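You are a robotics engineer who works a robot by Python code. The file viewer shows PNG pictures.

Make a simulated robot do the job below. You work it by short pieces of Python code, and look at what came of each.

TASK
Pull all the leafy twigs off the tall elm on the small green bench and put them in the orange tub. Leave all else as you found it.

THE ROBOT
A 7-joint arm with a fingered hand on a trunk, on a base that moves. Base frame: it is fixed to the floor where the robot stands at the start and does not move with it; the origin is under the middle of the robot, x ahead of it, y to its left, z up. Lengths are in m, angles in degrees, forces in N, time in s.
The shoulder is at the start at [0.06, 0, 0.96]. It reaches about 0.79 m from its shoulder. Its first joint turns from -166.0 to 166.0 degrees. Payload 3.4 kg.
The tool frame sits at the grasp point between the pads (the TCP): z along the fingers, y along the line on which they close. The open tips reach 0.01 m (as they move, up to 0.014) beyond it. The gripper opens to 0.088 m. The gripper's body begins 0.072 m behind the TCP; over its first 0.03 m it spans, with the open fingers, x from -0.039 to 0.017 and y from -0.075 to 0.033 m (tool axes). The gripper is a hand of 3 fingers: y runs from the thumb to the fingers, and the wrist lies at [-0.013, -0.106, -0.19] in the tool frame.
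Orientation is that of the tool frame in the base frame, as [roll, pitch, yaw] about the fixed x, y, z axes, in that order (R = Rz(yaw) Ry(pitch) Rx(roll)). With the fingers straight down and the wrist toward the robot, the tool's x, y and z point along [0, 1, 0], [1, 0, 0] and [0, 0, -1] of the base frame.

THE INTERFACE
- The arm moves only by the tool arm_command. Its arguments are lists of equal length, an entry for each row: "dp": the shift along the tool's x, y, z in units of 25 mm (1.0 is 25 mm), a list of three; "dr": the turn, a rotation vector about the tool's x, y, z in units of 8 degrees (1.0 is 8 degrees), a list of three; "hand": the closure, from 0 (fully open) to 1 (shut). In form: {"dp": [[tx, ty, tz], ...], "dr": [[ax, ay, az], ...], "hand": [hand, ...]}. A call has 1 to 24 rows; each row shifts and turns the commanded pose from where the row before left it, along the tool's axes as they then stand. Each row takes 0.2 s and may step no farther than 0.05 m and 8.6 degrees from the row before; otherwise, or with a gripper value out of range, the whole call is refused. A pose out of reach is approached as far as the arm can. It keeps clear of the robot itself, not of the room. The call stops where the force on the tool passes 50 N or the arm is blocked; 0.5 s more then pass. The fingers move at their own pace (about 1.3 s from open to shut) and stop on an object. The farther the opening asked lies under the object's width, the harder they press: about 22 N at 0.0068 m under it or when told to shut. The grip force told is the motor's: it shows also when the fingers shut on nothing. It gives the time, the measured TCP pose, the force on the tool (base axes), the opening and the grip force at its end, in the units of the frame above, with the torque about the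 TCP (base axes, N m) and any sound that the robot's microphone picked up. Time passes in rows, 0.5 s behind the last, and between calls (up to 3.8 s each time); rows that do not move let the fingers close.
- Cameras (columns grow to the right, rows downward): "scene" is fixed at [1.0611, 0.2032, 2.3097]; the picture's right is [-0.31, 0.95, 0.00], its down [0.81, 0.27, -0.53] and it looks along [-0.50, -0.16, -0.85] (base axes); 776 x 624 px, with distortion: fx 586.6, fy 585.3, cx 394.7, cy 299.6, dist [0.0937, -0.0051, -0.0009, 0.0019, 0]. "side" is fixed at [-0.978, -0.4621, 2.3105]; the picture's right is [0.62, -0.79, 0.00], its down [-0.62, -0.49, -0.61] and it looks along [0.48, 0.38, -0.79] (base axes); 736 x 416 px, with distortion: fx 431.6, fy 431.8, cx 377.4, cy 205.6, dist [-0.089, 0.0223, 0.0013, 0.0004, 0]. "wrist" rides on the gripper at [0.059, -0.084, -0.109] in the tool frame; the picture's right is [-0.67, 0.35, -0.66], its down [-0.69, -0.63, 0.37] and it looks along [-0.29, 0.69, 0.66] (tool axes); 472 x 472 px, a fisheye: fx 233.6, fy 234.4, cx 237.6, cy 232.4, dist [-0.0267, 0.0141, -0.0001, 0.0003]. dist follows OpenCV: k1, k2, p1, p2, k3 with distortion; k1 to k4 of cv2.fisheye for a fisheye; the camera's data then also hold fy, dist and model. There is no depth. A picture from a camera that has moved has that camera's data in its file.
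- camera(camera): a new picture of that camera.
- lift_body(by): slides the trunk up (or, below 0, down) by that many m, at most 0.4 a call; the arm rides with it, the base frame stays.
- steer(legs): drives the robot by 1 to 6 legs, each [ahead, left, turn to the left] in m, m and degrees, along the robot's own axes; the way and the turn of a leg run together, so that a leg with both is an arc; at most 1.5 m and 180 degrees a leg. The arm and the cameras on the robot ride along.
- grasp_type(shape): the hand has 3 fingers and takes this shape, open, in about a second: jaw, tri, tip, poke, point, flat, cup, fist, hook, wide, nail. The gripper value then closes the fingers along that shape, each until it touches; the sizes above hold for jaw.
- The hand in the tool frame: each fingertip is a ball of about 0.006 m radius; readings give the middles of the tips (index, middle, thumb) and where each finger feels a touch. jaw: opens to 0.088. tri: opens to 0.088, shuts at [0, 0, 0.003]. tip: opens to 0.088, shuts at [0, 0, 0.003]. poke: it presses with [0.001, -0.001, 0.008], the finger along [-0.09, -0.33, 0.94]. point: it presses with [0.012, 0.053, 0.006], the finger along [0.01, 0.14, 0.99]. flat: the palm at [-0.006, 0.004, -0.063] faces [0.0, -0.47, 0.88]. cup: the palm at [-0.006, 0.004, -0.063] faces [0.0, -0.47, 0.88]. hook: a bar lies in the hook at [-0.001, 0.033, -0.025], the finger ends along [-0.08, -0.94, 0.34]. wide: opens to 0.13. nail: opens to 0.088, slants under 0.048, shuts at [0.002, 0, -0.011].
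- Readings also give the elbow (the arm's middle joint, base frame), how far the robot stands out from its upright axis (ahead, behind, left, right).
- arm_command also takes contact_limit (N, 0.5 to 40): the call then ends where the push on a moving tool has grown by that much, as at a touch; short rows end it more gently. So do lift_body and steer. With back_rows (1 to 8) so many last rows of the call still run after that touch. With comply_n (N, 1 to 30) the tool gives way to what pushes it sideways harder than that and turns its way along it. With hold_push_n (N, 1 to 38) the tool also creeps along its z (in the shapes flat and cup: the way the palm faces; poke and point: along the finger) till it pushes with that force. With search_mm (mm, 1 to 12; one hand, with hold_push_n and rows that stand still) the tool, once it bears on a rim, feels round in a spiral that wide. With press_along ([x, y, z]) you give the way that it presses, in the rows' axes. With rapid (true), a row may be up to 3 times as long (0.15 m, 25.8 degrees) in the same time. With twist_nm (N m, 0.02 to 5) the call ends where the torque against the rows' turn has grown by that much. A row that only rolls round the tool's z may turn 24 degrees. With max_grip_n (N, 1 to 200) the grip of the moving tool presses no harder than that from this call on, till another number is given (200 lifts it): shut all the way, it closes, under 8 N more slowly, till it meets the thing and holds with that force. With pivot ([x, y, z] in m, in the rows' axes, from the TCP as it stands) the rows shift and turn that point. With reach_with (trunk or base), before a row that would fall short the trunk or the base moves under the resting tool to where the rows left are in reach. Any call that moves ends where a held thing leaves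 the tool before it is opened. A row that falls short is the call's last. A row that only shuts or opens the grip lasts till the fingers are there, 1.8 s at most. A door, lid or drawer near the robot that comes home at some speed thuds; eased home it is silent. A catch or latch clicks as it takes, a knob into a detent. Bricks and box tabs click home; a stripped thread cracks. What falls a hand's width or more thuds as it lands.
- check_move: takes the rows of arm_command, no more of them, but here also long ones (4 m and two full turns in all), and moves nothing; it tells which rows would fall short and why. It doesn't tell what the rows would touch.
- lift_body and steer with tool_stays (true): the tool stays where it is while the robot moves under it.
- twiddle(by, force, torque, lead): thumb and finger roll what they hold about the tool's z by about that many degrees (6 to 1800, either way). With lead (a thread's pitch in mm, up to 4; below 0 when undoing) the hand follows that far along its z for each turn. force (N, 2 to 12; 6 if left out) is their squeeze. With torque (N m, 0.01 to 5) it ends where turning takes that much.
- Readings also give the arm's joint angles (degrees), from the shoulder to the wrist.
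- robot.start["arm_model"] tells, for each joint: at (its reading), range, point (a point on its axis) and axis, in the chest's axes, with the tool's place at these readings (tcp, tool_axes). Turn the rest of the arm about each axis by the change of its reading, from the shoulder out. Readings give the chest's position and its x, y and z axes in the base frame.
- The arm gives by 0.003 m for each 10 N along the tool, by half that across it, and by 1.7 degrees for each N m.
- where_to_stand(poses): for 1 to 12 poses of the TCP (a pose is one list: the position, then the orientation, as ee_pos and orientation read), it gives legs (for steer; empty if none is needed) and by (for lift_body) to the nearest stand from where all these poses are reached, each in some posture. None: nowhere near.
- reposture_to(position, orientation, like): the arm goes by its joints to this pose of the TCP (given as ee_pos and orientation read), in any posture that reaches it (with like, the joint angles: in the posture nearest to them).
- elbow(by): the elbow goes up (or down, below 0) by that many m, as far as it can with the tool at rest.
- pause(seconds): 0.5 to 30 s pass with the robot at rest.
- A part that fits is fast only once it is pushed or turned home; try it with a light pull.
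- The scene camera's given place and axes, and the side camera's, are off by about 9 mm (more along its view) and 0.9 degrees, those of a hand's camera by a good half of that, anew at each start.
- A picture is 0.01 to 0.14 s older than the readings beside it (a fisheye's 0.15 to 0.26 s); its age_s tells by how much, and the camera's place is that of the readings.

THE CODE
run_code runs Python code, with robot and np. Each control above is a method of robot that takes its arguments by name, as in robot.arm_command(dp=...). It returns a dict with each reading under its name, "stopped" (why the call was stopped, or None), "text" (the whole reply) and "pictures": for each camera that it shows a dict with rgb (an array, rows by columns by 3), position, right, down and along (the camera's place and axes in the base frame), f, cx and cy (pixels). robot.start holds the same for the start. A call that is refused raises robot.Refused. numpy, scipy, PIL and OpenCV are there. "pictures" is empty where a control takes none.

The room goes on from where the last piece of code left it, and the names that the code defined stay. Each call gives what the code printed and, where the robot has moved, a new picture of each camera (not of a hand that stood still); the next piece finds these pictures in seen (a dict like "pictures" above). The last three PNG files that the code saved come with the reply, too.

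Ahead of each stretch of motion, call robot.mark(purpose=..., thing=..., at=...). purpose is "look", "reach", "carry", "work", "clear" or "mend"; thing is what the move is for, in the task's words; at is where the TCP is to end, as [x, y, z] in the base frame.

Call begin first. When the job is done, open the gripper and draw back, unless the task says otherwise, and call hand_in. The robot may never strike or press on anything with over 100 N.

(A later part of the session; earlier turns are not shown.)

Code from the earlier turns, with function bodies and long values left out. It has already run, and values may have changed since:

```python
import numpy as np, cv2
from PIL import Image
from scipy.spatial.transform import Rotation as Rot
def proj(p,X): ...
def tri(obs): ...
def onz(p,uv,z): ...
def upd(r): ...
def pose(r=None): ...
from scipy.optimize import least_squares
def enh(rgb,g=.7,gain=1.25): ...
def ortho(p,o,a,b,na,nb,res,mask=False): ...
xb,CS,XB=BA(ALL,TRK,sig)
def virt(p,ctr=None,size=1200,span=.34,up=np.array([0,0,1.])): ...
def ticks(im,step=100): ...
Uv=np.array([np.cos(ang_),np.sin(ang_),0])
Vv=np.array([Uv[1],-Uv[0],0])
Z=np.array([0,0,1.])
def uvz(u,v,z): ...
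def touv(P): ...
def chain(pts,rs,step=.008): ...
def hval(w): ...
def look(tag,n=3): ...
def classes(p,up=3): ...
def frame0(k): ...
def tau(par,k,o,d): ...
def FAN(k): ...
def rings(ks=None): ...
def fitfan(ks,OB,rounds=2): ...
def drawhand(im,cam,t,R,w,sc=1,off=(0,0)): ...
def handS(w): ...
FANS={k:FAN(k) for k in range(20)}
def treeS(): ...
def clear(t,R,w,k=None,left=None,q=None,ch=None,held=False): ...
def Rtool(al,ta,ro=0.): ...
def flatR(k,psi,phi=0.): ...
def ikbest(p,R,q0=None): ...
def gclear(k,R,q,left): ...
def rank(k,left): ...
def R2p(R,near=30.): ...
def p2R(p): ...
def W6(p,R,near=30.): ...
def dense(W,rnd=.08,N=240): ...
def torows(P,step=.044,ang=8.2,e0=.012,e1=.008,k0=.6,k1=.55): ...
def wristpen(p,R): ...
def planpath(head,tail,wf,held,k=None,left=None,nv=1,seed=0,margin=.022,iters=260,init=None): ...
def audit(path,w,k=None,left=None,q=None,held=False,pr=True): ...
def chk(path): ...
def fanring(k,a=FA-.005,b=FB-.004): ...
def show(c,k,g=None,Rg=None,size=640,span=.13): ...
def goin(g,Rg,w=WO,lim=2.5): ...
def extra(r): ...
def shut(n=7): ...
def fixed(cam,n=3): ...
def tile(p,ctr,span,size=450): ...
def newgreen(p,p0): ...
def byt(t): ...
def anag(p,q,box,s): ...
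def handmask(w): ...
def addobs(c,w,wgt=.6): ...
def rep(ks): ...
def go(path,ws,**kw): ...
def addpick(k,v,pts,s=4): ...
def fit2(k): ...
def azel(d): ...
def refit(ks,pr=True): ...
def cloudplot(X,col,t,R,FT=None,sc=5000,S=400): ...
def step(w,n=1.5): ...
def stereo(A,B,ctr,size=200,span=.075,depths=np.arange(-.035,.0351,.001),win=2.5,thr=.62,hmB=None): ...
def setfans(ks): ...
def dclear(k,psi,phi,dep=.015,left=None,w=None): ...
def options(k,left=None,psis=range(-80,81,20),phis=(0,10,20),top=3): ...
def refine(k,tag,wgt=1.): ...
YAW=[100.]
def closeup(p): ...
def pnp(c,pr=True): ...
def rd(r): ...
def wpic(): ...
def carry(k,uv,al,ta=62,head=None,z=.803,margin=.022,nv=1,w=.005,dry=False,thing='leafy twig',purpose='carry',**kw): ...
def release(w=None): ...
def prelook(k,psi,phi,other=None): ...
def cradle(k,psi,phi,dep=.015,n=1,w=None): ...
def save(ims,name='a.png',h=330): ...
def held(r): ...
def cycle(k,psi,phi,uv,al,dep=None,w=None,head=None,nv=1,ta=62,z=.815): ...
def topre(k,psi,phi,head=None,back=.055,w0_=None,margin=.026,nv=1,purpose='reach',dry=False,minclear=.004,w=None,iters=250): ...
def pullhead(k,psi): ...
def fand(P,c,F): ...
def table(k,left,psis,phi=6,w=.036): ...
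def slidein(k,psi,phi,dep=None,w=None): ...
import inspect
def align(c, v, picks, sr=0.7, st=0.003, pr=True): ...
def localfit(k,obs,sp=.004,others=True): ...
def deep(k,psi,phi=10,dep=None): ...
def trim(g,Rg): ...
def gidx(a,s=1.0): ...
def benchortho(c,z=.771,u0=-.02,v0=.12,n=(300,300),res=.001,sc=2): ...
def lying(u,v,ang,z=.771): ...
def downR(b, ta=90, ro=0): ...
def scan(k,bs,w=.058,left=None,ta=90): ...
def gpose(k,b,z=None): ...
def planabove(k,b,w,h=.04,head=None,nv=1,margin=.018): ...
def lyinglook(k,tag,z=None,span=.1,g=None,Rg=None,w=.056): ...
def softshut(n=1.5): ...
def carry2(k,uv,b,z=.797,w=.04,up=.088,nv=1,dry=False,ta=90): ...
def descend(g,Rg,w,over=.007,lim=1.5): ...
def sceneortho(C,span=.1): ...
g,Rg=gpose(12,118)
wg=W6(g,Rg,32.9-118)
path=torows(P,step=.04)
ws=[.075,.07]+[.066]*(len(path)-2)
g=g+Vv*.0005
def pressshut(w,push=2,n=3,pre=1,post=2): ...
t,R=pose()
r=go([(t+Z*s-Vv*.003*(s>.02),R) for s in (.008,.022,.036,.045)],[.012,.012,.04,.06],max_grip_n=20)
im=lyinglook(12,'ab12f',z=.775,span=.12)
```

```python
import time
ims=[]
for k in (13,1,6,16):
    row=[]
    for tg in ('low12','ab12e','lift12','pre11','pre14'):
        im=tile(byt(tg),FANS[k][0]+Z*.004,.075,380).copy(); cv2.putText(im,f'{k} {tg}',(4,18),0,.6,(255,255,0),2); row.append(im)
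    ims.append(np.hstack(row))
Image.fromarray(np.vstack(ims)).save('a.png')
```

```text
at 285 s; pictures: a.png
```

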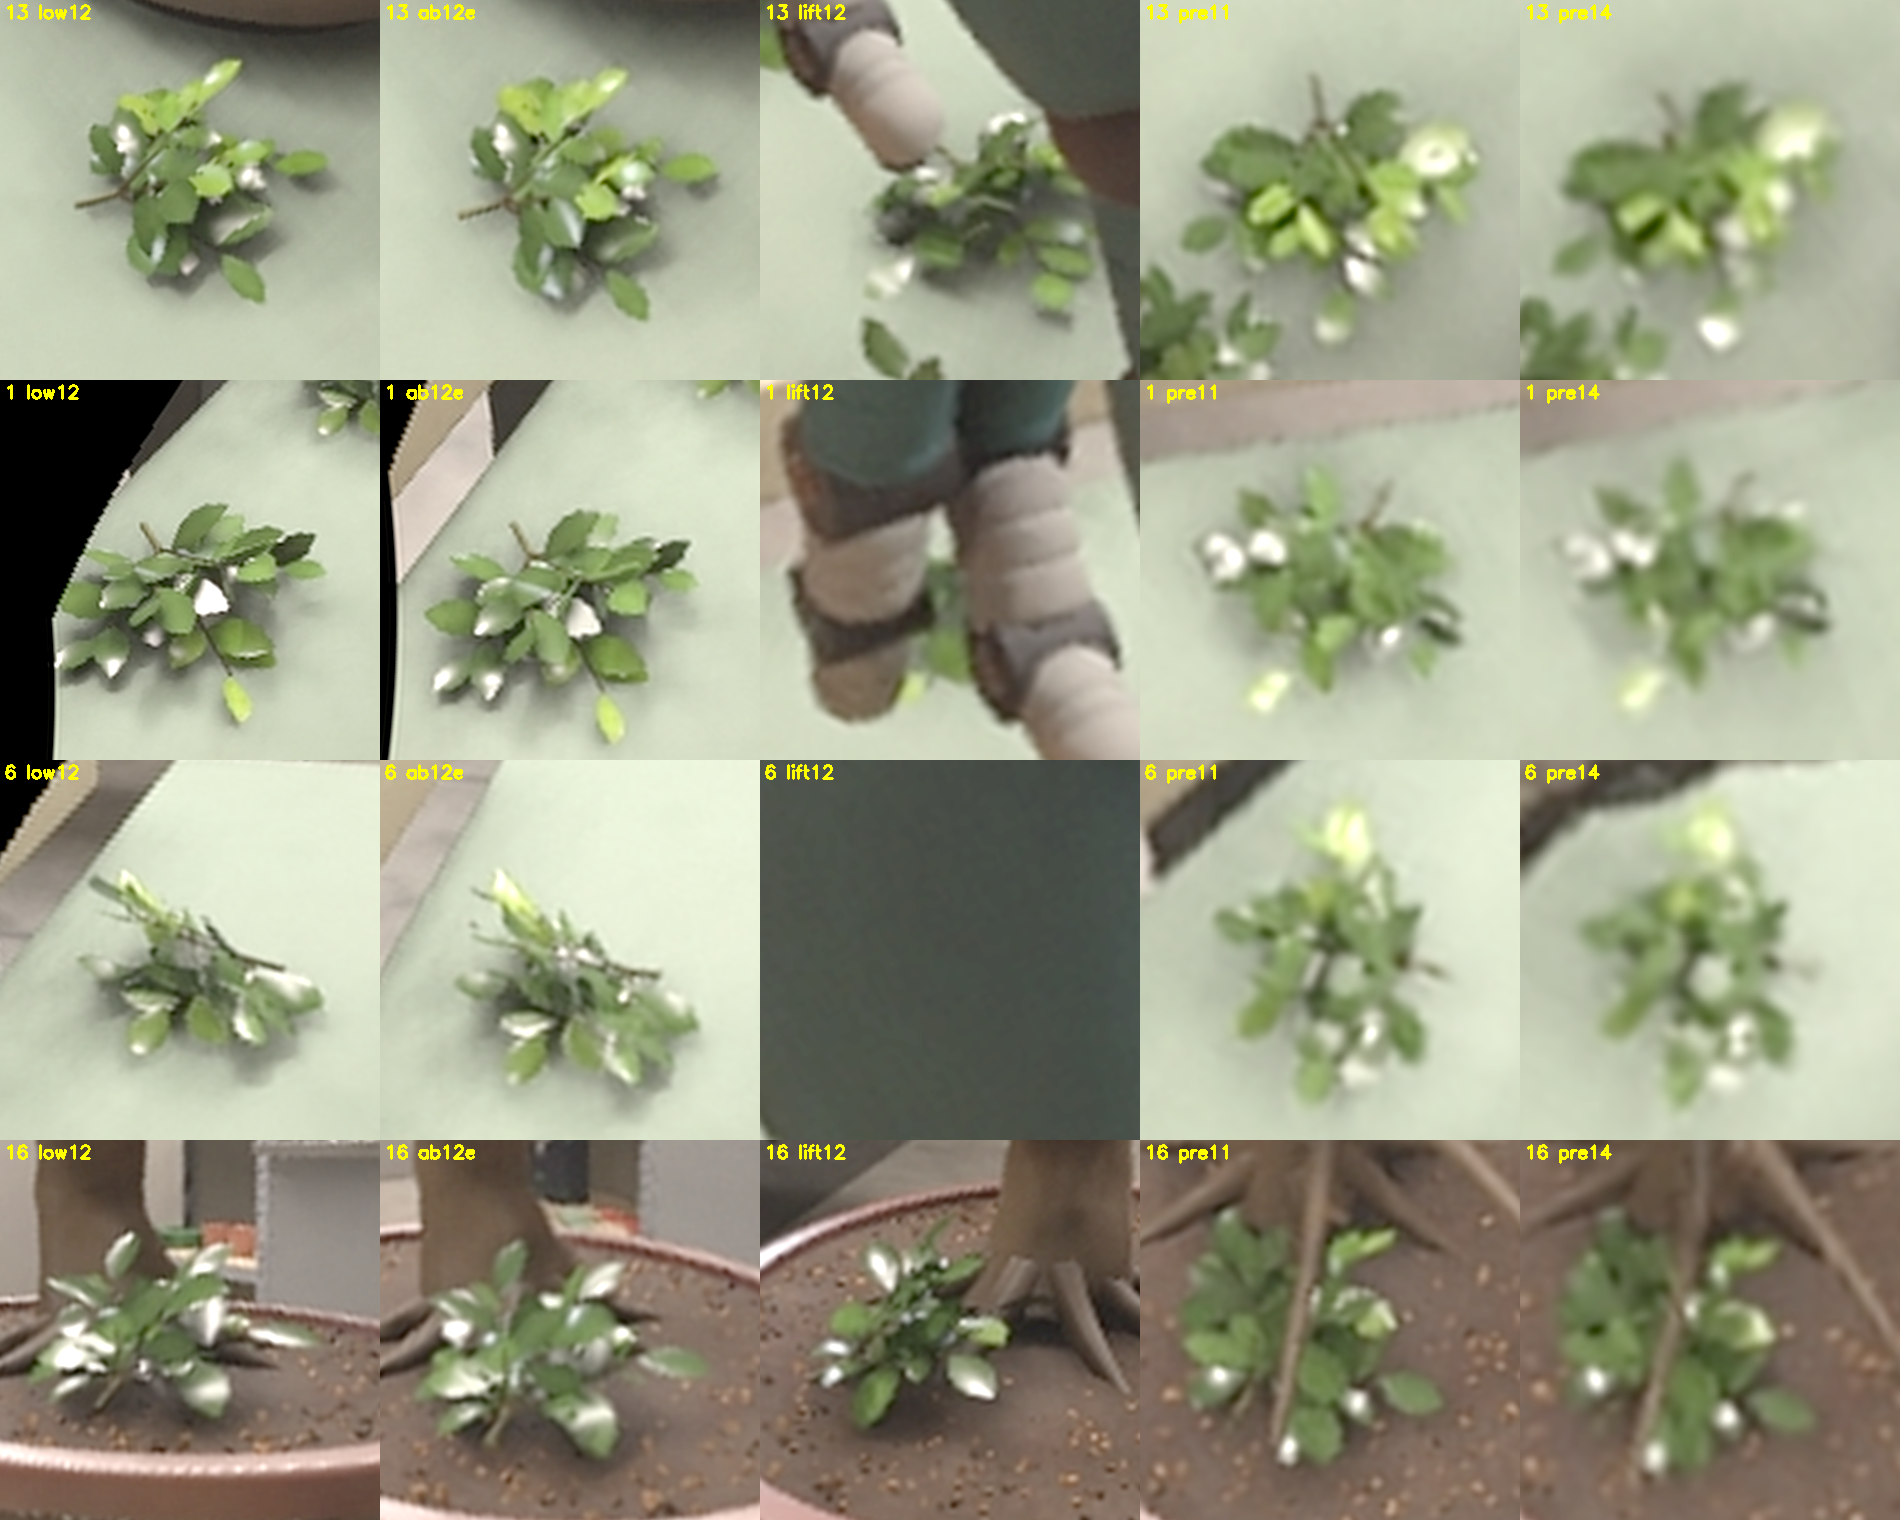

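```python
def sweep(ref,others,C,z0,size=200,span=.075,hs=np.arange(-.004,.044,.0007),win=3.):
    v=virt(ref,C,size,span); I=v['rgb'].astype(np.float32)
    J,Ii=np.meshgrid(np.arange(size),np.arange(size)); d=v['along']+((J.reshape(-1,1)-size/2)*v['right']+(Ii.reshape(-1,1)-size/2)*v['down'])/v['f']; o=np.array(v['position'])
    def feat(a):
        a=np.log(a+12); g=a.mean(2); return np.dstack([g*.6,(a[...,1]-a[...,2])*1.2,(a[...,1]-a[...,0])*1.2])
    f0=feat(I); cost=np.zeros((len(hs),size,size),np.float32)
    for p in others:
        off=None; fs=[]
        for h in hs:
            X=o+d*((z0+h-o[2])/d[:,2])[:,None]; uv=proj(p,X).astype(np.float32).reshape(size,size,2)
            fs.append(feat(np.clip(cv2.remap(p['rgb'].astype(np.float32),uv[...,0],uv[...,1],cv2.INTER_CUBIC),0,255)))
        off=np.median((fs[6]-f0).reshape(-1,3),0)
        for i,f in enumerate(fs): cost[i]+=cv2.GaussianBlur(np.minimum(np.abs(f-off-f0).sum(2),.35),(0,0),win)
    k=cost.argmin(0); H=hs[k]; X=(o+d*((z0+H.ravel()-o[2])/d[:,2])[:,None]).reshape(size,size,3)
    a=I; g=(a[...,1]-a[...,2])/(a.mean(2)+20); m=(g>.24)|((a.mean(2)<np.median(a.mean(2))*.42))
    return v,H,X,m,cost.min(0)
ims=[]; CLOUD={}
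for k in (13,1,6):
    v,H,X,m,cm=sweep(byt('low12'),[byt('ab12e'),byt('ab12f')],FANS[k][0]+Z*.004,.761)
    hm=cv2.applyColorMap(np.clip(H/.036*255,0,255).astype(np.uint8),cv2.COLORMAP_JET)[...,::-1].copy(); hm[~m]=hm[~m]//5
    Q=(touv(X[m])-[*touv(FANS[k][0])[:2],.761])*1000; CLOUD[k]=Q
    top=np.full((400,400,3),255,np.uint8)
    for q in Q[np.argsort(Q[:,2])]:
        col=cv2.applyColorMap(np.uint8([[np.clip(q[2]/36*255,0,255)]]),cv2.COLORMAP_JET)[0,0][::-1]; cv2.circle(top,(int(200+q[0]*5),int(200+q[1]*5)),1,tuple(int(x) for x in col),-1)
    for i in range(0,400,50): cv2.line(top,(i,0),(i,399),(200,200,200)); cv2.line(top,(0,i),(399,i),(200,200,200))
    ims.append(np.hstack([cv2.resize(enh(v['rgb'],.62,1.35),(400,400)),cv2.resize(hm,(400,400),interpolation=cv2.INTER_NEAREST),top]))
    print(k,np.percentile(Q[:,2],[2,10,50,90,98]).round(1))
Image.fromarray(np.vstack(ims)).save('a.png')
```

```text
13 [-2.6  8.6 17.7 28.2 40.1]
1 [-4.  -4.   5.1 24.7 35.9]
6 [-4.  -4.  14.2 33.8 42.2]
at 285 s; pictures: a.png
```

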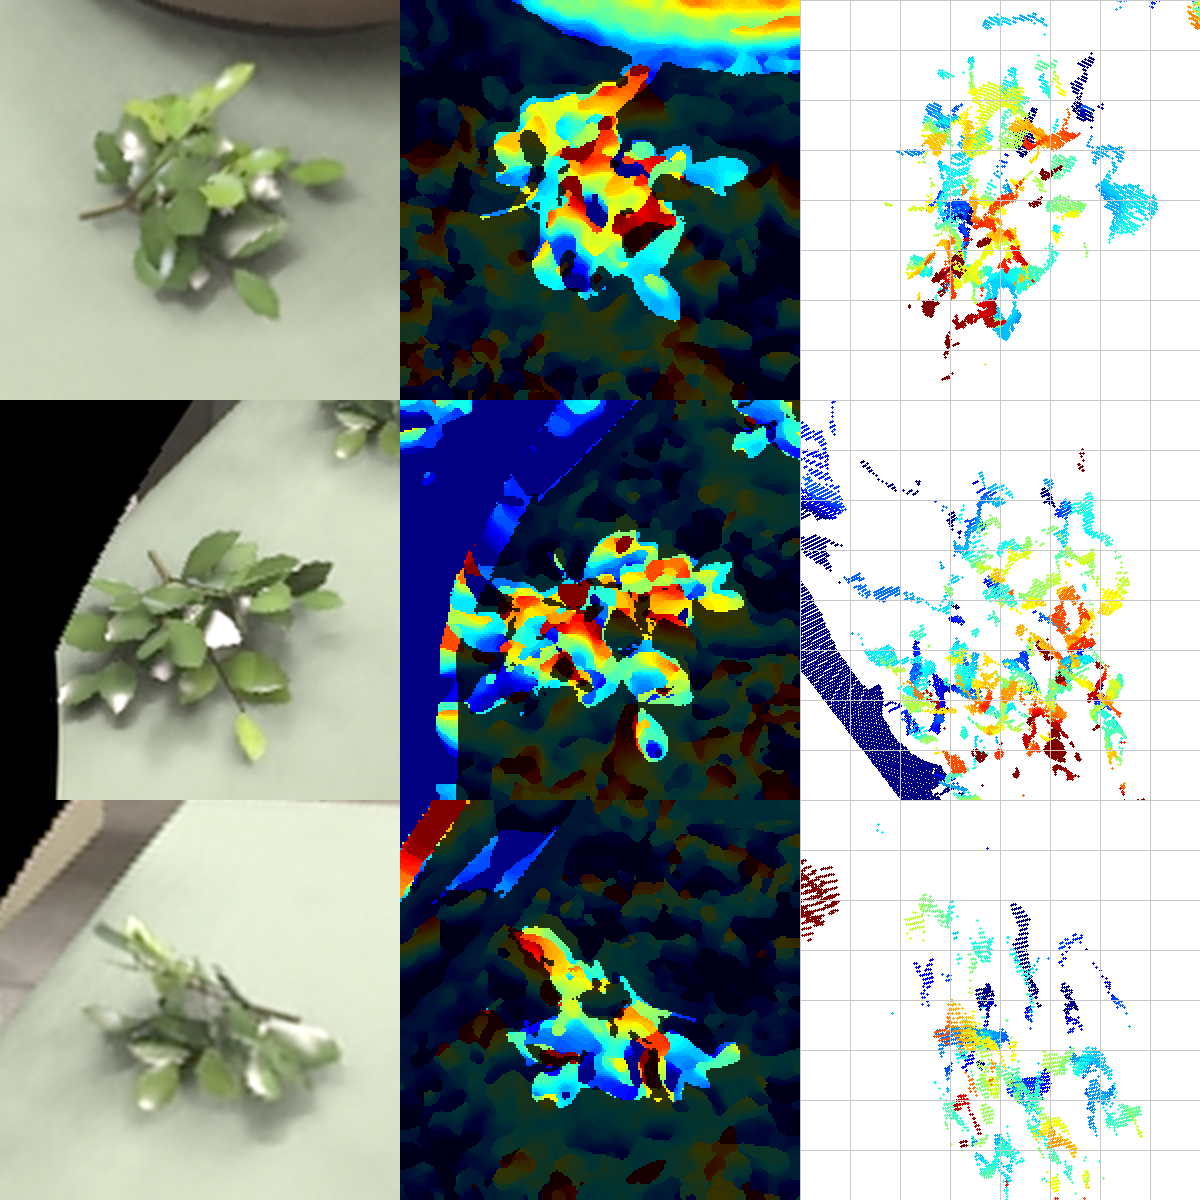

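```python
TG=('low12','ab12e','lift12','pre11','pre14')
def tris(k,F):
    VV=[virt(byt(t),FANS[k][0]+Z*.004,380,.075) for t in TG]
    for n,ps in F.items():
        X,res=tri([(v,np.array(p,float)) for v,p in zip(VV,ps) if p]); q=(touv(X)-[*touv(FANS[k][0])[:2],.761])*1000; print(k,n,q.round(1),[int(np.abs(x).max()) for x in res])
tris(13,{'stalk':[(77,206),(79,216),None,(174,76),(143,97)],'hub':[(126,191),(130,203),None,(183,128),None],'low1':[(303,163),(308,168),(293,293),(191,328),(197,332)],'low2':[(242,277),(248,293),(130,275),(67,233),(57,255)],'uptip':[(240,62),(246,70),None,(325,218),None],'upleaf':[(211,180),(216,202),None,(175,232),(162,240)]})
tris(1,{'stalk':[(142,143),(133,142),None,(247,105),(228,98)],'hub':[(163,172),(152,178),None,(228,148),(212,140)],'tipy':[(237,320),(230,338),None,(130,312),(118,310)],'lowL':[(110,275),(108,300),None,(85,175),(70,175)],'dark':[(295,170),(290,175),None,(300,235),(290,230)]})
tris(6,{'stalk':[(287,208),(280,213),None,(305,214),(295,208)],'uptip':[(130,125),(125,130),None,(205,75),(192,75)],'low1':[(150,270),(146,300),None,(118,255),(100,258)],'big':[(300,228),(298,255),None,(265,272),(255,275)]})
tris(16,{'stalk':[(95,272),(108,305),None,(95,272),None],'rleaf':[(283,195),(293,222),None,(272,252),(262,268)],'lowr':[(205,250),(210,292),(213,237),(175,295),(172,300)],'upr':[(210,120),(222,142),(205,130),(225,105),(228,112)]})
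```

```text
13 stalk [-21.7  -2.7  15.9] [2, 2, 7, 10]
13 hub [-12.1  -2.5  15.4] [4, 5, 1]
13 low1 [26.1  6.2 13.6] [16, 12, 39, 13, 29]
13 low2 [ 1.1 24.  10.3] [12, 2, 35, 11, 30]
13 uptip [ 18.3 -18.8  25.5] [8, 13, 23]
13 upleaf [ 4.6  6.5 18.2] [15, 10, 11, 15]
1 stalk [-19.3 -13.7   7.2] [7, 8, 8, 4]
1 hub [-11.6  -8.4   5.4] [8, 9, 7, 4]
1 tipy [17.9 17.5  0.9] [8, 9, 10, 8]
1 lowL [-9.1 21.1  4. ] [12, 17, 8, 12]
1 dark [ 13.4 -18.4   9.7] [9, 13, 9, 8]
6 stalk [ 16.5 -15.3   2.6] [6, 10, 4, 6]
6 uptip [-16.4 -18.9  16.5] [9, 8, 10, 4]
6 low1 [-4.7 18.6  3.7] [9, 13, 8, 10]
6 big [21.3  2.1  6.8] [9, 16, 7, 7]
16 stalk [-22.8   5.8  63.7] [10, 11, 2]
16 rleaf [10.2 18.3 77.3] [7, 9, 6, 3]
16 lowr [-4.1 14.3 67.8] [7, 24, 66, 18, 24]
16 upr [ 8.3 -7.  89.2] [7, 21, 36, 19, 16]
at 285 s; pictures: none, as the robot has not moved
```

```python
P=uvz(.174,.336,.776)
VA=[virt(byt(t),P,600,.085) for t in ('ab12d','at12n','lift12','ab12e','ab12c')]
sc=fixed('scene',6); P2=uvz(.198,.343,.776); cF=look('ab12f2',4)
VB=[virt(cF,P2,600,.085),virt(sc,P2,600,.085)]
ims=[ticks(enh(v['rgb'],.6,1.35),50) for v in VA[1:4]+[VA[0]]+VB]
Image.fromarray(np.vstack([np.hstack(ims[:3]),np.hstack(ims[3:])])).save('a.png')
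```

```text
at 285 s; pictures: a.png
```

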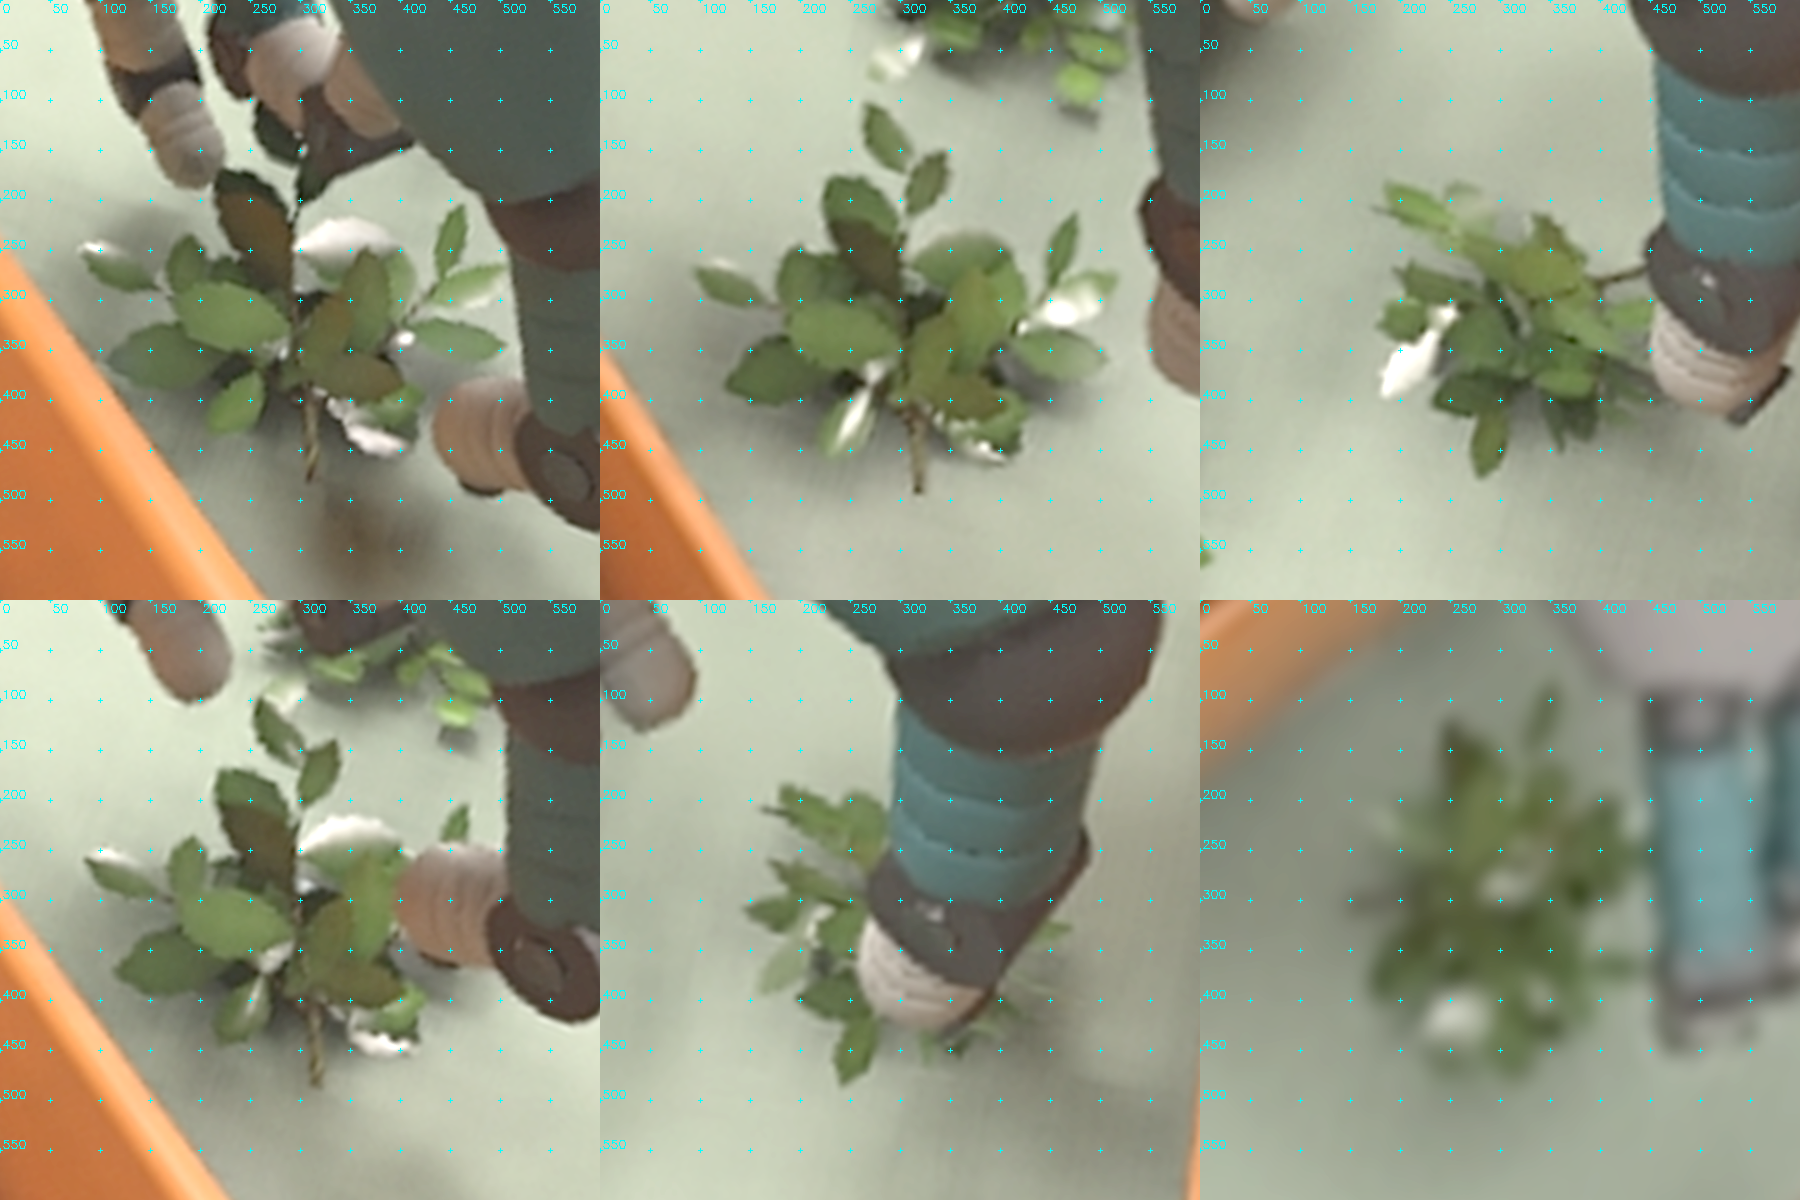

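```python
# views: ab12d, at12n, lift12, ab12e
F={'top':[(258,99),None,(268,104),(183,393)],'leaf2':[(337,142),None,(343,152),(178,322)],'rtip':[(463,206),(463,204),(474,215),(170,210)],'r2':[None,(506,268),(516,277),(187,184)],'r3':[None,(504,348),(506,358),(262,186)],
   'ltip':[(85,259),(80,247),(95,265),(280,476)],'l2':[(115,373),(110,362),(126,388),(364,451)],'hub':[(308,400),(305,392),(312,412),(395,282)],'stalk':[(317,487),(312,481),(319,492),None],'lowleaf':[(220,441),(213,431),(225,455),(452,322)],'rlow':[(418,400),(418,392),(424,405),(335,214)],'big':[(230,320),(228,314),(238,333),(362,365)]}
PA={}
for n,ps in F.items():
    X,res=tri([(v,np.array(p,float)) for v,p in zip(VA,ps) if p]); PA[n]=X; q=(touv(X)-[.174,.336,.761])*1000
    print(n,q.round(1),'s,l',(np.array([[.866,.5],[-.5,.866]])@q[:2]).round(1),[int(np.abs(x).max()) for x in res])
def moved(X,x):
    Q=touv(X)-[.174,.336,0]; c_,s_=np.cos(x[2]),np.sin(x[2]); return uvz(.174+x[0]+c_*Q[0]-s_*Q[1],.336+x[1]+s_*Q[0]+c_*Q[1],Q[2])
obs=[(VB[0],'ltip',(243,484)),(VB[0],'rtip',(162,210)),(VB[0],'r2',(182,187)),(VB[0],'top',(168,392)),(VB[0],'leaf2',(146,311)),(VB[1],'ltip',(358,88)),(VB[1],'l2',(252,120)),(VB[1],'stalk',(150,310))]
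s=least_squares(lambda x:np.concatenate([proj(v,moved(PA[n],x))[0]-p for v,n,p in obs]),[.024,.007,.2],loss='soft_l1',f_scale=8); print(s.x[:2].round(4),np.degrees(s.x[2]).round(1),s.fun.round())
XA=s.x
for n in PA: print(n,touv(moved(PA[n],XA)).round(4))
# tub wall foot
c=byt('lift12'); im=benchortho(c,z=.761,u0=.1,v0=.28,n=(160,130),sc=4); im2=benchortho(sc,z=.761,u0=.1,v0=.28,n=(160,130),sc=4); Image.fromarray(np.hstack([im,im2])).save('a.png')
```

```text
top [-24.9  -8.8  27.3] s,l [-25.9   4.8] [15, 15, 26]
leaf2 [-13.6 -14.9  23.9] s,l [-19.2  -6. ] [15, 11, 21]
rtip [  4.6 -24.7  22. ] s,l [ -8.3 -23.7] [4, 10, 10, 17]
r2 [ 13.8 -26.1  15.9] s,l [ -1.1 -29.5] [9, 10, 10]
r3 [ 21.9 -18.2  11.2] s,l [  9.8 -26.7] [9, 11, 14]
ltip [-26.4  17.4  13.6] s,l [-14.2  28.2] [16, 25, 29, 64]
l2 [-12.6  22.2   2.5] s,l [ 0.2 25.5] [14, 19, 31, 46]
hub [12.4  8.2 10.7] s,l [14.8  0.9] [4, 9, 10, 11]
stalk [23.3 13.9 10.1] s,l [27.2  0.4] [2, 4, 6]
lowleaf [ 9.7 20.2  8.6] s,l [18.5 12.7] [2, 8, 11, 2]
rlow [20.8 -4.6 10.7] s,l [ 15.7 -14.4] [0, 6, 11, 9]
big [-4.   9.7 12.3] s,l [ 1.3 10.4] [5, 10, 10, 10]
[0.0222 0.0086] 5.8 [122.  23.  -5.   0.  -4.   8.   4. -18.  21.   2.  27.  12.  34.  37. -39.  -0.]
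top [0.1724 0.3334 0.7883]
leaf2 [0.1842 0.3285 0.7849]
rtip [0.2034 0.3205 0.783 ]
r2 [0.2126 0.3201 0.7769]
r3 [0.2198 0.3288 0.7722]
ltip [0.1682 0.3592 0.7746]
l2 [0.1815 0.3655 0.7635]
hub [0.2077 0.354  0.7717]
stalk [0.218  0.3609 0.7711]
lowleaf [0.2038 0.3657 0.7696]
rlow [0.2174 0.3421 0.7717]
big [0.1912 0.3539 0.7733]
at 285 s; pictures: a.png
```

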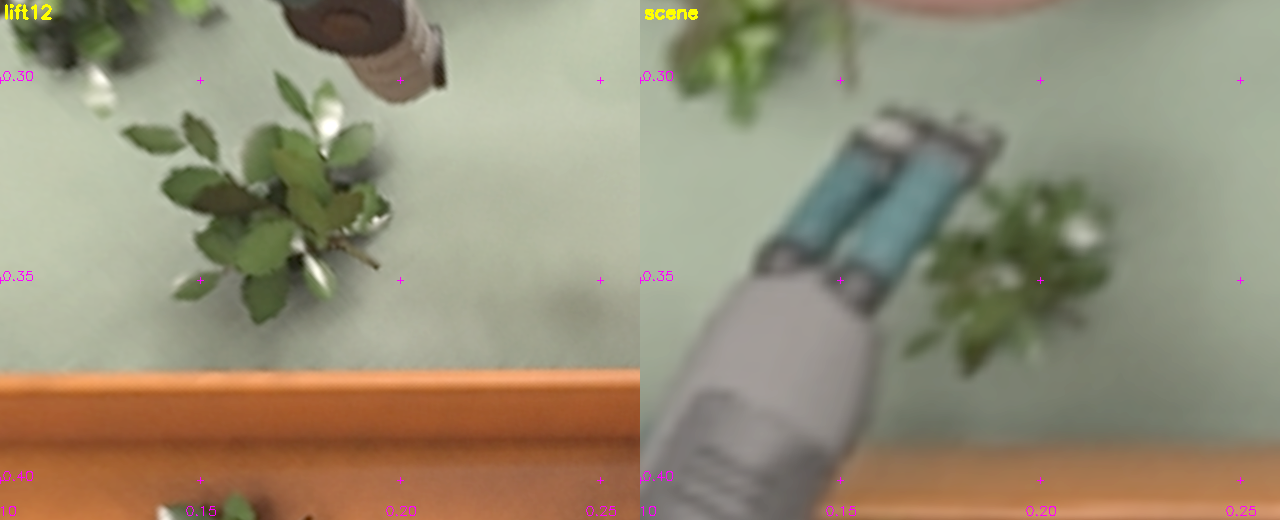

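```python
from scipy.spatial import ConvexHull
def gentwig(rng):
    pts=[]; off=rng.uniform(8,18)*rng.choice([-1,1]); sc_=rng.uniform(.85,1.0)
    for sg in (1,-1):
        el0=sg*rng.uniform(10,17)
        for az0 in (-58,0,58):
            az=np.radians(az0+sg*off*.7+rng.normal()*7); el=np.radians(el0+rng.normal()*4)
            d=np.array([-np.cos(az)*np.cos(el),np.sin(az)*np.cos(el),np.sin(el)]); L=rng.uniform(.023,.029)*(1 if az0==0 else .88)
            sd=np.cross([0,0,1.],d); sd/=np.linalg.norm(sd); up=np.cross(d,sd); k=rng.choice([-1,1])
            for f,ll in ((.15,.013),(.33,.013),(.5,.012),(.68,.011),(.85,.010),(1.,.010)):
                k=-k; a=np.radians(rng.uniform(40,65) if f<1 else rng.uniform(0,25)); e=np.radians(rng.normal()*16)
                ld=(d*np.cos(a)+k*sd*np.sin(a))*np.cos(e)+up*np.sin(e); lw=np.cross(up,ld); lw=lw*np.cos(e)+up*rng.normal()*.3; b=d*L*f
                pts+=[b+ld*ll,b+ld*ll*.5+lw*ll*.27,b+ld*ll*.5-lw*ll*.27]
    P=np.array(pts); c=np.array([-.014,0,0]); P=c+(P-c)*sc_; H=ConvexHull(P); V=P[H.vertices]
    T=P[H.simplices]; vol=np.abs(np.einsum('ij,ij->i',T[:,0]-c,np.cross(T[:,1]-c,T[:,2]-c))); cm=((T.sum(1)+c)/4*vol[:,None]).sum(0)/vol.sum()
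    E=H.equations; m=E[:,2]<-.5; dd=-(E[:,:3]@cm+E[:,3]); i=np.where(m)[0][dd[m].argmin()]; n=E[i,:3]
    ax=np.cross(n,[0,0,-1.]); Rm=Rot.from_rotvec(ax/np.linalg.norm(ax)*np.arccos(-n[2])).as_matrix(); V=V@Rm.T; zz=V[:,2].min(); V[:,2]-=zz
    return dict(V=V,N=E[:,:3]@Rm.T,hub=np.array([0,0,-zz]),cm=Rm@cm-[0,0,zz])
rng=np.random.default_rng(1); TW=[gentwig(rng) for _ in range(80)]
st=np.array([[t['V'][:,0].min(),t['V'][:,0].max(),np.ptp(t['V'][:,1]),t['V'][:,2].max(),t['hub'][2],t['cm'][0]] for t in TW])*1000
print('far,rear,width,height,hubh,cm',st.mean(0).round(1),st.std(0).round(1))
gg=np.tan(np.radians(np.arange(-70,71,5))); NN=np.array([[a,1,b] for a in gg for b in gg]); NN/=np.linalg.norm(NN,axis=1)[:,None]; NN=NN[NN[:,1]>.3]
def fingers(w):
    s=w/.088; L=lambda a,b:np.array(a)+(np.array(b)-a)*s; out=[]
    for x,xb_ in ((.005,.007),(-.009,-.014)):
        out.append(np.array(chain([L([x,.006,.003],[x,.05,.003]),L([x,.019,-.008],[x,.054,-.012]),L([xb_,.034,-.028],[xb_,.052,-.037])],[.006,.0065,.0075],.003)))
    out.append(np.array(chain([L([0,-.007,.0025],[0,-.05,.001]),L([0,-.014,-.016],[0,-.045,-.02]),L([.003,-.013,-.04],[.003,-.032,-.042])],[.006,.007,.0085],.003)))
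    return out
FG={w:fingers(w/1000) for w in range(20,72,2)}
def contacts(V,N):
    # V,N in tool frame
    w=int(np.clip(round(np.ptp(V[:,1])*500)*2-2,20,70)); out=[]
    for j,S in enumerate(FG[w]):
        sg=1 if j<2 else -1; n=np.vstack([NN*[1,sg,1],N[N[:,1]*sg>.3]]); h=(V@n.T).max(0)
        T=(S[:,:3]@n.T-h-S[:,3:])/np.abs(n[:,1]); k=T.argmax(1); t=T.max(1); ww=np.exp(-(t-t.min())/.00015); ww/=ww.sum()
        nn=ww@n[k]; nn/=np.linalg.norm(nn); p=ww@(S[:,:3]-n[k]*S[:,3:]); p[1]-=sg*t.min(); out.append((t.min(),p,nn))
    return out
LAM=np.linspace(0,1,7)[:,None]
def score(V,N):
    (t1,p1,n1),(t2,p2,n2),(t3,p3,n3)=contacts(V,N)
    if t1>t2+.003: p1,n1=p2,n2
    if t2>t1+.003: p2,n2=p1,n1
    d=LAM*p1+(1-LAM)*p2-p3; d/=np.linalg.norm(d,axis=1)[:,None]; nf=LAM*n1+(1-LAM)*n2; nf/=np.linalg.norm(nf,axis=1)[:,None]
    return np.degrees(np.arccos(np.clip(np.minimum(-d@n3,(d@nf.T).max(1)),-1,1))).min()
def handR(beta,tilt,pitch=0):
    b=np.radians(beta); y=-np.array([np.cos(b),np.sin(b),0]); z=np.array([0,0,-1.]); R=np.c_[np.cross(y,z),y,z]
    return R@Rot.from_euler('yx',[tilt,pitch],degrees=True).as_matrix()
def evalg(beta,tilt,dx,pitch=0,up=.0005,tw=None,seed=0,s0=-.014):
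    rng=np.random.default_rng(seed); out=[]
    for t in tw or TW:
        R=handR(beta+rng.normal()*6,tilt,pitch); tips=np.array([f[0,:3] for f in FG[48]])@R.T
        xh=R[:,0]*[1,1,0]; xh/=np.linalg.norm(xh); g=np.array([s0,0,0])+xh*dx+np.r_[rng.normal(size=2)*.002,0]; g[2]=.006+up-tips[:,2].min()
        out.append(score((t['V']-g)@R,t['N']@R))
    return np.array(out)
t0=time.time()
for beta in (0,30,50,70,90,110,130,150,180):
    print('beta',beta,' '.join('%d:%.2f/%.2f'%(dx*1000,(o<22).mean(),(o<32).mean()) for dx in (-.012,-.008,-.004,0,.004,.008,.012) for o in [evalg(beta,0,dx)]))
print(time.time()-t0)
```

```text
far,rear,width,height,hubh,cm [-32.7   4.5  53.1  21.3   7.1 -13.4] [2.1 1.9 3.7 3.1 2.7 1. ]
beta 0 -12:0.12/0.28 -8:0.16/0.46 -4:0.36/0.71 0:0.42/0.74 4:0.50/0.80 8:0.42/0.74 12:0.26/0.46
beta 30 -12:0.20/0.45 -8:0.26/0.49 -4:0.34/0.65 0:0.29/0.75 4:0.21/0.68 8:0.20/0.59 12:0.12/0.51
beta 50 -12:0.12/0.40 -8:0.23/0.51 -4:0.34/0.64 0:0.33/0.61 4:0.31/0.49 8:0.15/0.36 12:0.03/0.19
beta 70 -12:0.03/0.12 -8:0.10/0.30 -4:0.11/0.53 0:0.17/0.59 4:0.31/0.68 8:0.21/0.42 12:0.07/0.24
beta 90 -12:0.01/0.05 -8:0.04/0.23 -4:0.15/0.36 0:0.29/0.59 4:0.39/0.69 8:0.24/0.56 12:0.05/0.31
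beta 110 -12:0.04/0.21 -8:0.09/0.31 -4:0.19/0.47 0:0.33/0.57 4:0.25/0.55 8:0.19/0.41 12:0.06/0.33
beta 130 -12:0.05/0.41 -8:0.21/0.55 -4:0.26/0.70 0:0.35/0.75 4:0.23/0.50 8:0.14/0.35 12:0.01/0.16
beta 150 -12:0.20/0.46 -8:0.35/0.69 -4:0.50/0.76 0:0.35/0.65 4:0.25/0.53 8:0.05/0.23 12:0.01/0.14
beta 180 -12:0.17/0.51 -8:0.30/0.65 -4:0.46/0.79 0:0.56/0.82 4:0.47/0.79 8:0.39/0.78 12:0.28/0.66
1.7141249179840088
at 285 s; pictures: none, as the robot has not moved
```

```python
src=inspect.getsource(gentwig).replace('rng.uniform(10,17)','rng.uniform(13,20)').replace('rng.uniform(.023,.029)','rng.uniform(.025,.031)').replace('(.15,.013)','(.08,.014)')
exec(src); rng=np.random.default_rng(1); TW=[gentwig(rng) for _ in range(80)]
st=np.array([[t['V'][:,0].min(),t['V'][:,0].max(),np.ptp(t['V'][:,1]),t['V'][:,2].max(),t['hub'][2],t['cm'][0]] for t in TW])*1000
print('far,rear,width,height,hubh,cm',st.mean(0).round(1),st.std(0).round(1))
res=[]; t0=time.time()
for beta in (0,30,60,90,120,150,180):
    for tilt in (-50,-35,-20,0,20,35,50):
        for pitch in (-10,-4,0,4,10):
            for dx in (-.016,-.012,-.008,-.004,0,.004,.008,.012,.016):
                o=evalg(beta,tilt,dx,pitch,tw=TW[:40]); res.append((beta,tilt,pitch,dx,(o<22).mean(),(o<30).mean(),np.median(o)))
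res=np.array(res); print(time.time()-t0)
for r_ in res[np.argsort(-(res[:,4]+res[:,5]))][:25]: print(r_.round(3).tolist())
for beta in (0,30,60,90,120,150,180):
    m=(res[:,0]==beta)&(res[:,1]==0); print('vertical',res[m][np.argmax(res[m,4]+res[m,5])].round(3).tolist())
    m=(res[:,0]==beta); print('   any',res[m][np.argmax(res[m,4]+res[m,5])].round(3).tolist())
```

```text
far,rear,width,height,hubh,cm [-34.3   5.2  55.4  24.9   7.9 -14. ] [2.2 2.1 3.9 3.4 2.5 1. ]
29.917038679122925
[180.0, -20.0, 0.0, 0.0, 0.6, 0.8, 19.816]
[150.0, 20.0, -4.0, -0.004, 0.575, 0.8, 19.62]
[180.0, -20.0, -4.0, 0.0, 0.5, 0.85, 21.954]
[0.0, -20.0, -4.0, 0.004, 0.575, 0.75, 21.426]
[180.0, 35.0, -4.0, 0.0, 0.5, 0.825, 22.361]
[0.0, -20.0, -10.0, 0.004, 0.5, 0.8, 22.154]
[180.0, 0.0, 4.0, 0.004, 0.5, 0.8, 21.856]
[180.0, 0.0, 0.0, 0.004, 0.525, 0.775, 21.595]
[180.0, 20.0, -4.0, 0.0, 0.475, 0.825, 22.221]
[0.0, 0.0, -4.0, 0.004, 0.475, 0.8, 22.488]
[180.0, 35.0, 0.0, 0.0, 0.425, 0.85, 23.908]
[0.0, -35.0, -4.0, 0.004, 0.525, 0.75, 20.805]
[0.0, 50.0, -10.0, -0.004, 0.525, 0.75, 21.578]
[150.0, 0.0, 10.0, -0.004, 0.45, 0.825, 23.03]
[180.0, 0.0, 0.0, 0.0, 0.475, 0.775, 22.747]
[150.0, 0.0, 0.0, -0.004, 0.5, 0.75, 22.209]
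[150.0, 0.0, 0.0, -0.008, 0.55, 0.7, 21.045]
[0.0, 0.0, 0.0, 0.004, 0.55, 0.7, 20.916]
[180.0, 0.0, 4.0, 0.0, 0.525, 0.725, 21.676]
[180.0, 20.0, 0.0, 0.004, 0.475, 0.775, 23.21]
[180.0, -20.0, -4.0, 0.004, 0.45, 0.8, 23.411]
[0.0, 20.0, -4.0, 0.0, 0.5, 0.725, 22.371]
[180.0, 20.0, 4.0, 0.004, 0.5, 0.725, 21.976]
[180.0, 35.0, 0.0, -0.004, 0.475, 0.75, 23.894]
[0.0, 0.0, -10.0, 0.004, 0.525, 0.7, 21.623]
vertical [0.0, 0.0, -4.0, 0.004, 0.475, 0.8, 22.488]
   any [0.0, -20.0, -4.0, 0.004, 0.575, 0.75, 21.426]
vertical [30.0, 0.0, -4.0, 0.004, 0.35, 0.75, 25.694]
   any [30.0, 20.0, -4.0, 0.0, 0.375, 0.775, 24.18]
vertical [60.0, 0.0, -10.0, 0.004, 0.3, 0.6, 28.515]
   any [60.0, 20.0, -4.0, 0.004, 0.3, 0.675, 26.342]
vertical [90.0, 0.0, -4.0, 0.004, 0.375, 0.625, 24.785]
   any [90.0, 50.0, -10.0, 0.0, 0.375, 0.675, 24.882]
vertical [120.0, 0.0, 0.0, 0.0, 0.275, 0.675, 27.247]
   any [120.0, 0.0, 0.0, 0.0, 0.275, 0.675, 27.247]
vertical [150.0, 0.0, 10.0, -0.004, 0.45, 0.825, 23.03]
   any [150.0, 20.0, -4.0, -0.004, 0.575, 0.8, 19.62]
vertical [180.0, 0.0, 0.0, 0.004, 0.525, 0.775, 21.595]
   any [180.0, -20.0, 0.0, 0.0, 0.6, 0.8, 19.816]
at 285 s; pictures: none, as the robot has not moved
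```

```python
rel=lambda X:touv(X)-[.174,.336,.761]
up_=[rel(PA[n]) for n in ('top','leaf2','rtip','r2','r3','hub','lowleaf','rlow')]
up_+= [np.array([-.0165,.0235,.021]),np.array([-.008,.0265,.008])]
low=[rel(onz(VA[3],np.array(p,float),.764)) for p in ((280,476),(237,400),(395,438),(430,420))]+[rel(onz(VA[2],np.array(p,float),.764)) for p in ((400,460),(420,440))]
print((np.array(up_)*1000).round(),(np.array(low)*1000).round())
def unmoved(X,x):
    Q=touv(X)-[.174+x[0],.336+x[1],.761]; c_,s_=np.cos(-x[2]),np.sin(-x[2]); return np.array([c_*Q[0]-s_*Q[1],s_*Q[0]+c_*Q[1],Q[2]])
low2=[unmoved(onz(VB[1],np.array(p,float),.764),XA) for p in ((305,482),(245,472),(352,432),(437,365),(170,390))]; print((np.array(low2)*1000).round())
im=np.full((600,600,3),255,np.uint8)
for P_,col in ((up_,(200,0,0)),(low,(0,0,200)),(low2,(0,150,0))):
    for q in P_: cv2.circle(im,(int(300+q[0]*8000),int(300+q[1]*8000)),4,col,-1); cv2.putText(im,'%d'%(q[2]*1000),(int(305+q[0]*8000),int(300+q[1]*8000)),0,.5,col)
def plan(c,z):
    return enh(ortho(c,uvz(.174-.0375,.336-.0375,z),Uv,Vv,600,600,.000125),.62,1.35)
Image.fromarray(np.hstack([im,plan(byt('lift12'),.764),plan(byt('ab12e'),.764)])).save('a.png')
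```

```text
[[-25.  -9.  27.]
 [-14. -15.  24.]
 [  5. -25.  22.]
 [ 14. -26.  16.]
 [ 22. -18.  11.]
 [ 12.   8.  11.]
 [ 10.  20.   9.]
 [ 21.  -5.  11.]
 [-16.  24.  21.]
 [ -8.  26.   8.]] [[-21.   6.   3.]
 [-12.  -5.   3.]
 [ -9.  19.   3.]
 [ -4.  22.   3.]
 [ 24.  -1.   3.]
 [ 23.  -5.   3.]]
[[ 14. -21.   3.]
 [ 20. -15.   3.]
 [  4. -19.   3.]
 [-12. -17.   3.]
 [ 22.   1.   3.]]
at 285 s; pictures: a.png
```

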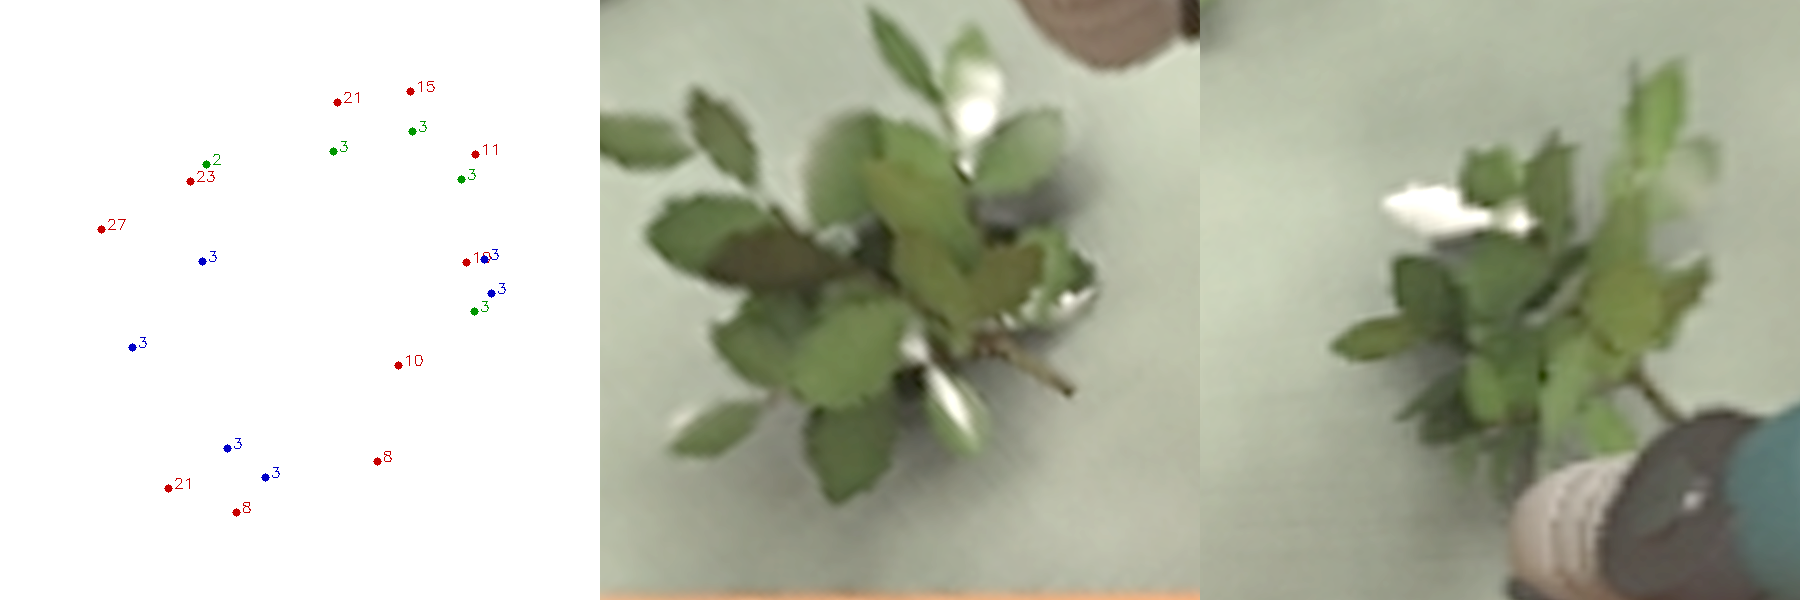

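```python
PTS_A=np.array(up_+low+low2[:3]+[low2[4]]); PTS_A=np.vstack([PTS_A,[[0,0,0],[.012,-.008,0],[-.004,.012,0],[-.012,.002,0]]])
def family(P,n=40,seed=0,noise=.0015):
    rng=np.random.default_rng(seed); out=[]
    for i in range(n):
        c=P.mean(0); Q=c+(P-c)*rng.uniform(.82,1.)+rng.normal(size=P.shape)*noise; Q[:,2]-=np.sort(Q[:,2])[2]; Q[:,2]=np.maximum(Q[:,2],0); H=ConvexHull(Q)
        out.append(dict(V=Q[H.vertices]*[1,-1,1],N=H.equations[:,:3]*[1,-1,1]))   # to right-handed (u,-v,z)
    return out
def evalb(fam,b,dx,pitch=0,tilt=0,up=.0005,seed=0,ctr=(0,0)):
    rng=np.random.default_rng(seed); out=[]
    for t in fam:
        R=handR(-b+rng.normal()*4,tilt,pitch); tips=np.array([f[0,:3] for f in FG[48]])@R.T
        xh=R[:,0]*[1,1,0]; xh/=np.linalg.norm(xh); g=np.array([ctr[0],-ctr[1],0])+xh*dx+np.r_[rng.normal(size=2)*.0015,0]; g[2]=.006+up-tips[:,2].min()
        out.append(score((t['V']-g)@R,t['N']@R))
    return np.array(out)
FA_=family(PTS_A); DX=np.arange(-12,13,3)
print('dx   ',DX)
for b in range(-30,221,10): print('b%4d'%b,' '.join('%2d/%.1f'%(np.median(o),(o<30).mean()) for dx in DX for o in [evalb(FA_,b,dx/1000,-3)]))
print('failed axis',np.median(evalb(FA_,20,.002,0,up=.0015)),'failed lateral',np.median(evalb(FA_,118,.0023,0)))
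```

```text
dx    [-12  -9  -6  -3   0   3   6   9  12]
b -30 25/0.8 23/0.8 20/0.9 23/0.8 20/0.9 18/0.8 21/0.8 29/0.6 38/0.2
b -20 31/0.4 20/0.9 18/0.9 20/0.9 21/0.9 21/0.8 22/0.7 36/0.2 48/0.1
b -10 44/0.2 32/0.5 20/0.7 21/0.9 23/0.7 29/0.5 40/0.3 42/0.1 42/0.1
b   0 47/0.0 49/0.1 39/0.3 29/0.5 35/0.4 43/0.2 41/0.1 37/0.1 32/0.3
b  10 53/0.0 49/0.0 50/0.1 48/0.1 44/0.1 40/0.1 35/0.2 30/0.5 33/0.3
b  20 54/0.0 53/0.0 49/0.0 49/0.0 43/0.1 38/0.2 28/0.6 27/0.6 31/0.5
b  30 47/0.0 49/0.0 48/0.0 44/0.0 40/0.1 38/0.2 31/0.4 23/0.7 27/0.6
b  40 40/0.0 40/0.0 39/0.1 36/0.2 34/0.3 29/0.5 30/0.5 28/0.6 30/0.5
b  50 34/0.1 32/0.4 30/0.5 26/0.8 24/0.8 26/0.7 25/0.8 27/0.6 28/0.5
b  60 33/0.3 30/0.4 26/0.7 23/0.8 21/0.8 21/0.8 25/0.6 31/0.5 35/0.3
b  70 39/0.1 34/0.2 30/0.5 31/0.5 29/0.6 30/0.5 32/0.4 38/0.1 42/0.0
b  80 45/0.1 34/0.3 33/0.4 35/0.3 38/0.2 39/0.1 41/0.0 41/0.1 44/0.0
b  90 36/0.3 31/0.5 32/0.5 36/0.1 40/0.0 43/0.1 45/0.1 45/0.0 45/0.0
b 100 35/0.2 32/0.3 35/0.2 36/0.2 36/0.3 36/0.3 39/0.1 47/0.1 50/0.0
b 110 41/0.1 40/0.1 37/0.2 25/0.7 20/0.8 19/0.8 29/0.5 40/0.1 48/0.0
b 120 42/0.1 27/0.6 23/0.8 18/0.9 16/0.9 20/0.7 28/0.6 35/0.1 42/0.1
b 130 35/0.3 24/0.7 21/0.9 20/0.8 22/0.7 27/0.6 27/0.6 30/0.5 31/0.5
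b 140 40/0.1 34/0.3 25/0.7 27/0.7 26/0.7 22/0.8 21/0.9 23/0.8 25/0.7
b 150 47/0.1 41/0.2 32/0.3 27/0.7 21/0.8 18/1.0 15/1.0 15/1.0 19/0.9
b 160 54/0.1 41/0.2 33/0.3 26/0.7 22/0.8 17/0.9 16/1.0 17/1.0 19/0.8
b 170 59/0.0 46/0.1 35/0.4 27/0.6 25/0.7 19/0.8 20/0.9 22/0.8 26/0.6
b 180 53/0.0 51/0.0 45/0.1 37/0.3 34/0.3 33/0.4 33/0.4 30/0.5 42/0.2
b 190 43/0.1 46/0.1 47/0.1 47/0.1 47/0.1 43/0.1 43/0.2 45/0.1 50/0.0
b 200 38/0.2 41/0.1 43/0.2 42/0.1 44/0.1 42/0.1 45/0.1 46/0.0 47/0.0
b 210 42/0.1 40/0.1 35/0.3 34/0.3 37/0.2 40/0.0 41/0.0 44/0.0 48/0.0
b 220 38/0.2 36/0.3 33/0.3 33/0.3 33/0.3 33/0.4 38/0.2 42/0.1 48/0.0
failed axis 41.867312787377564 failed lateral 23.471385089196502
at 285 s; pictures: none, as the robot has not moved
```

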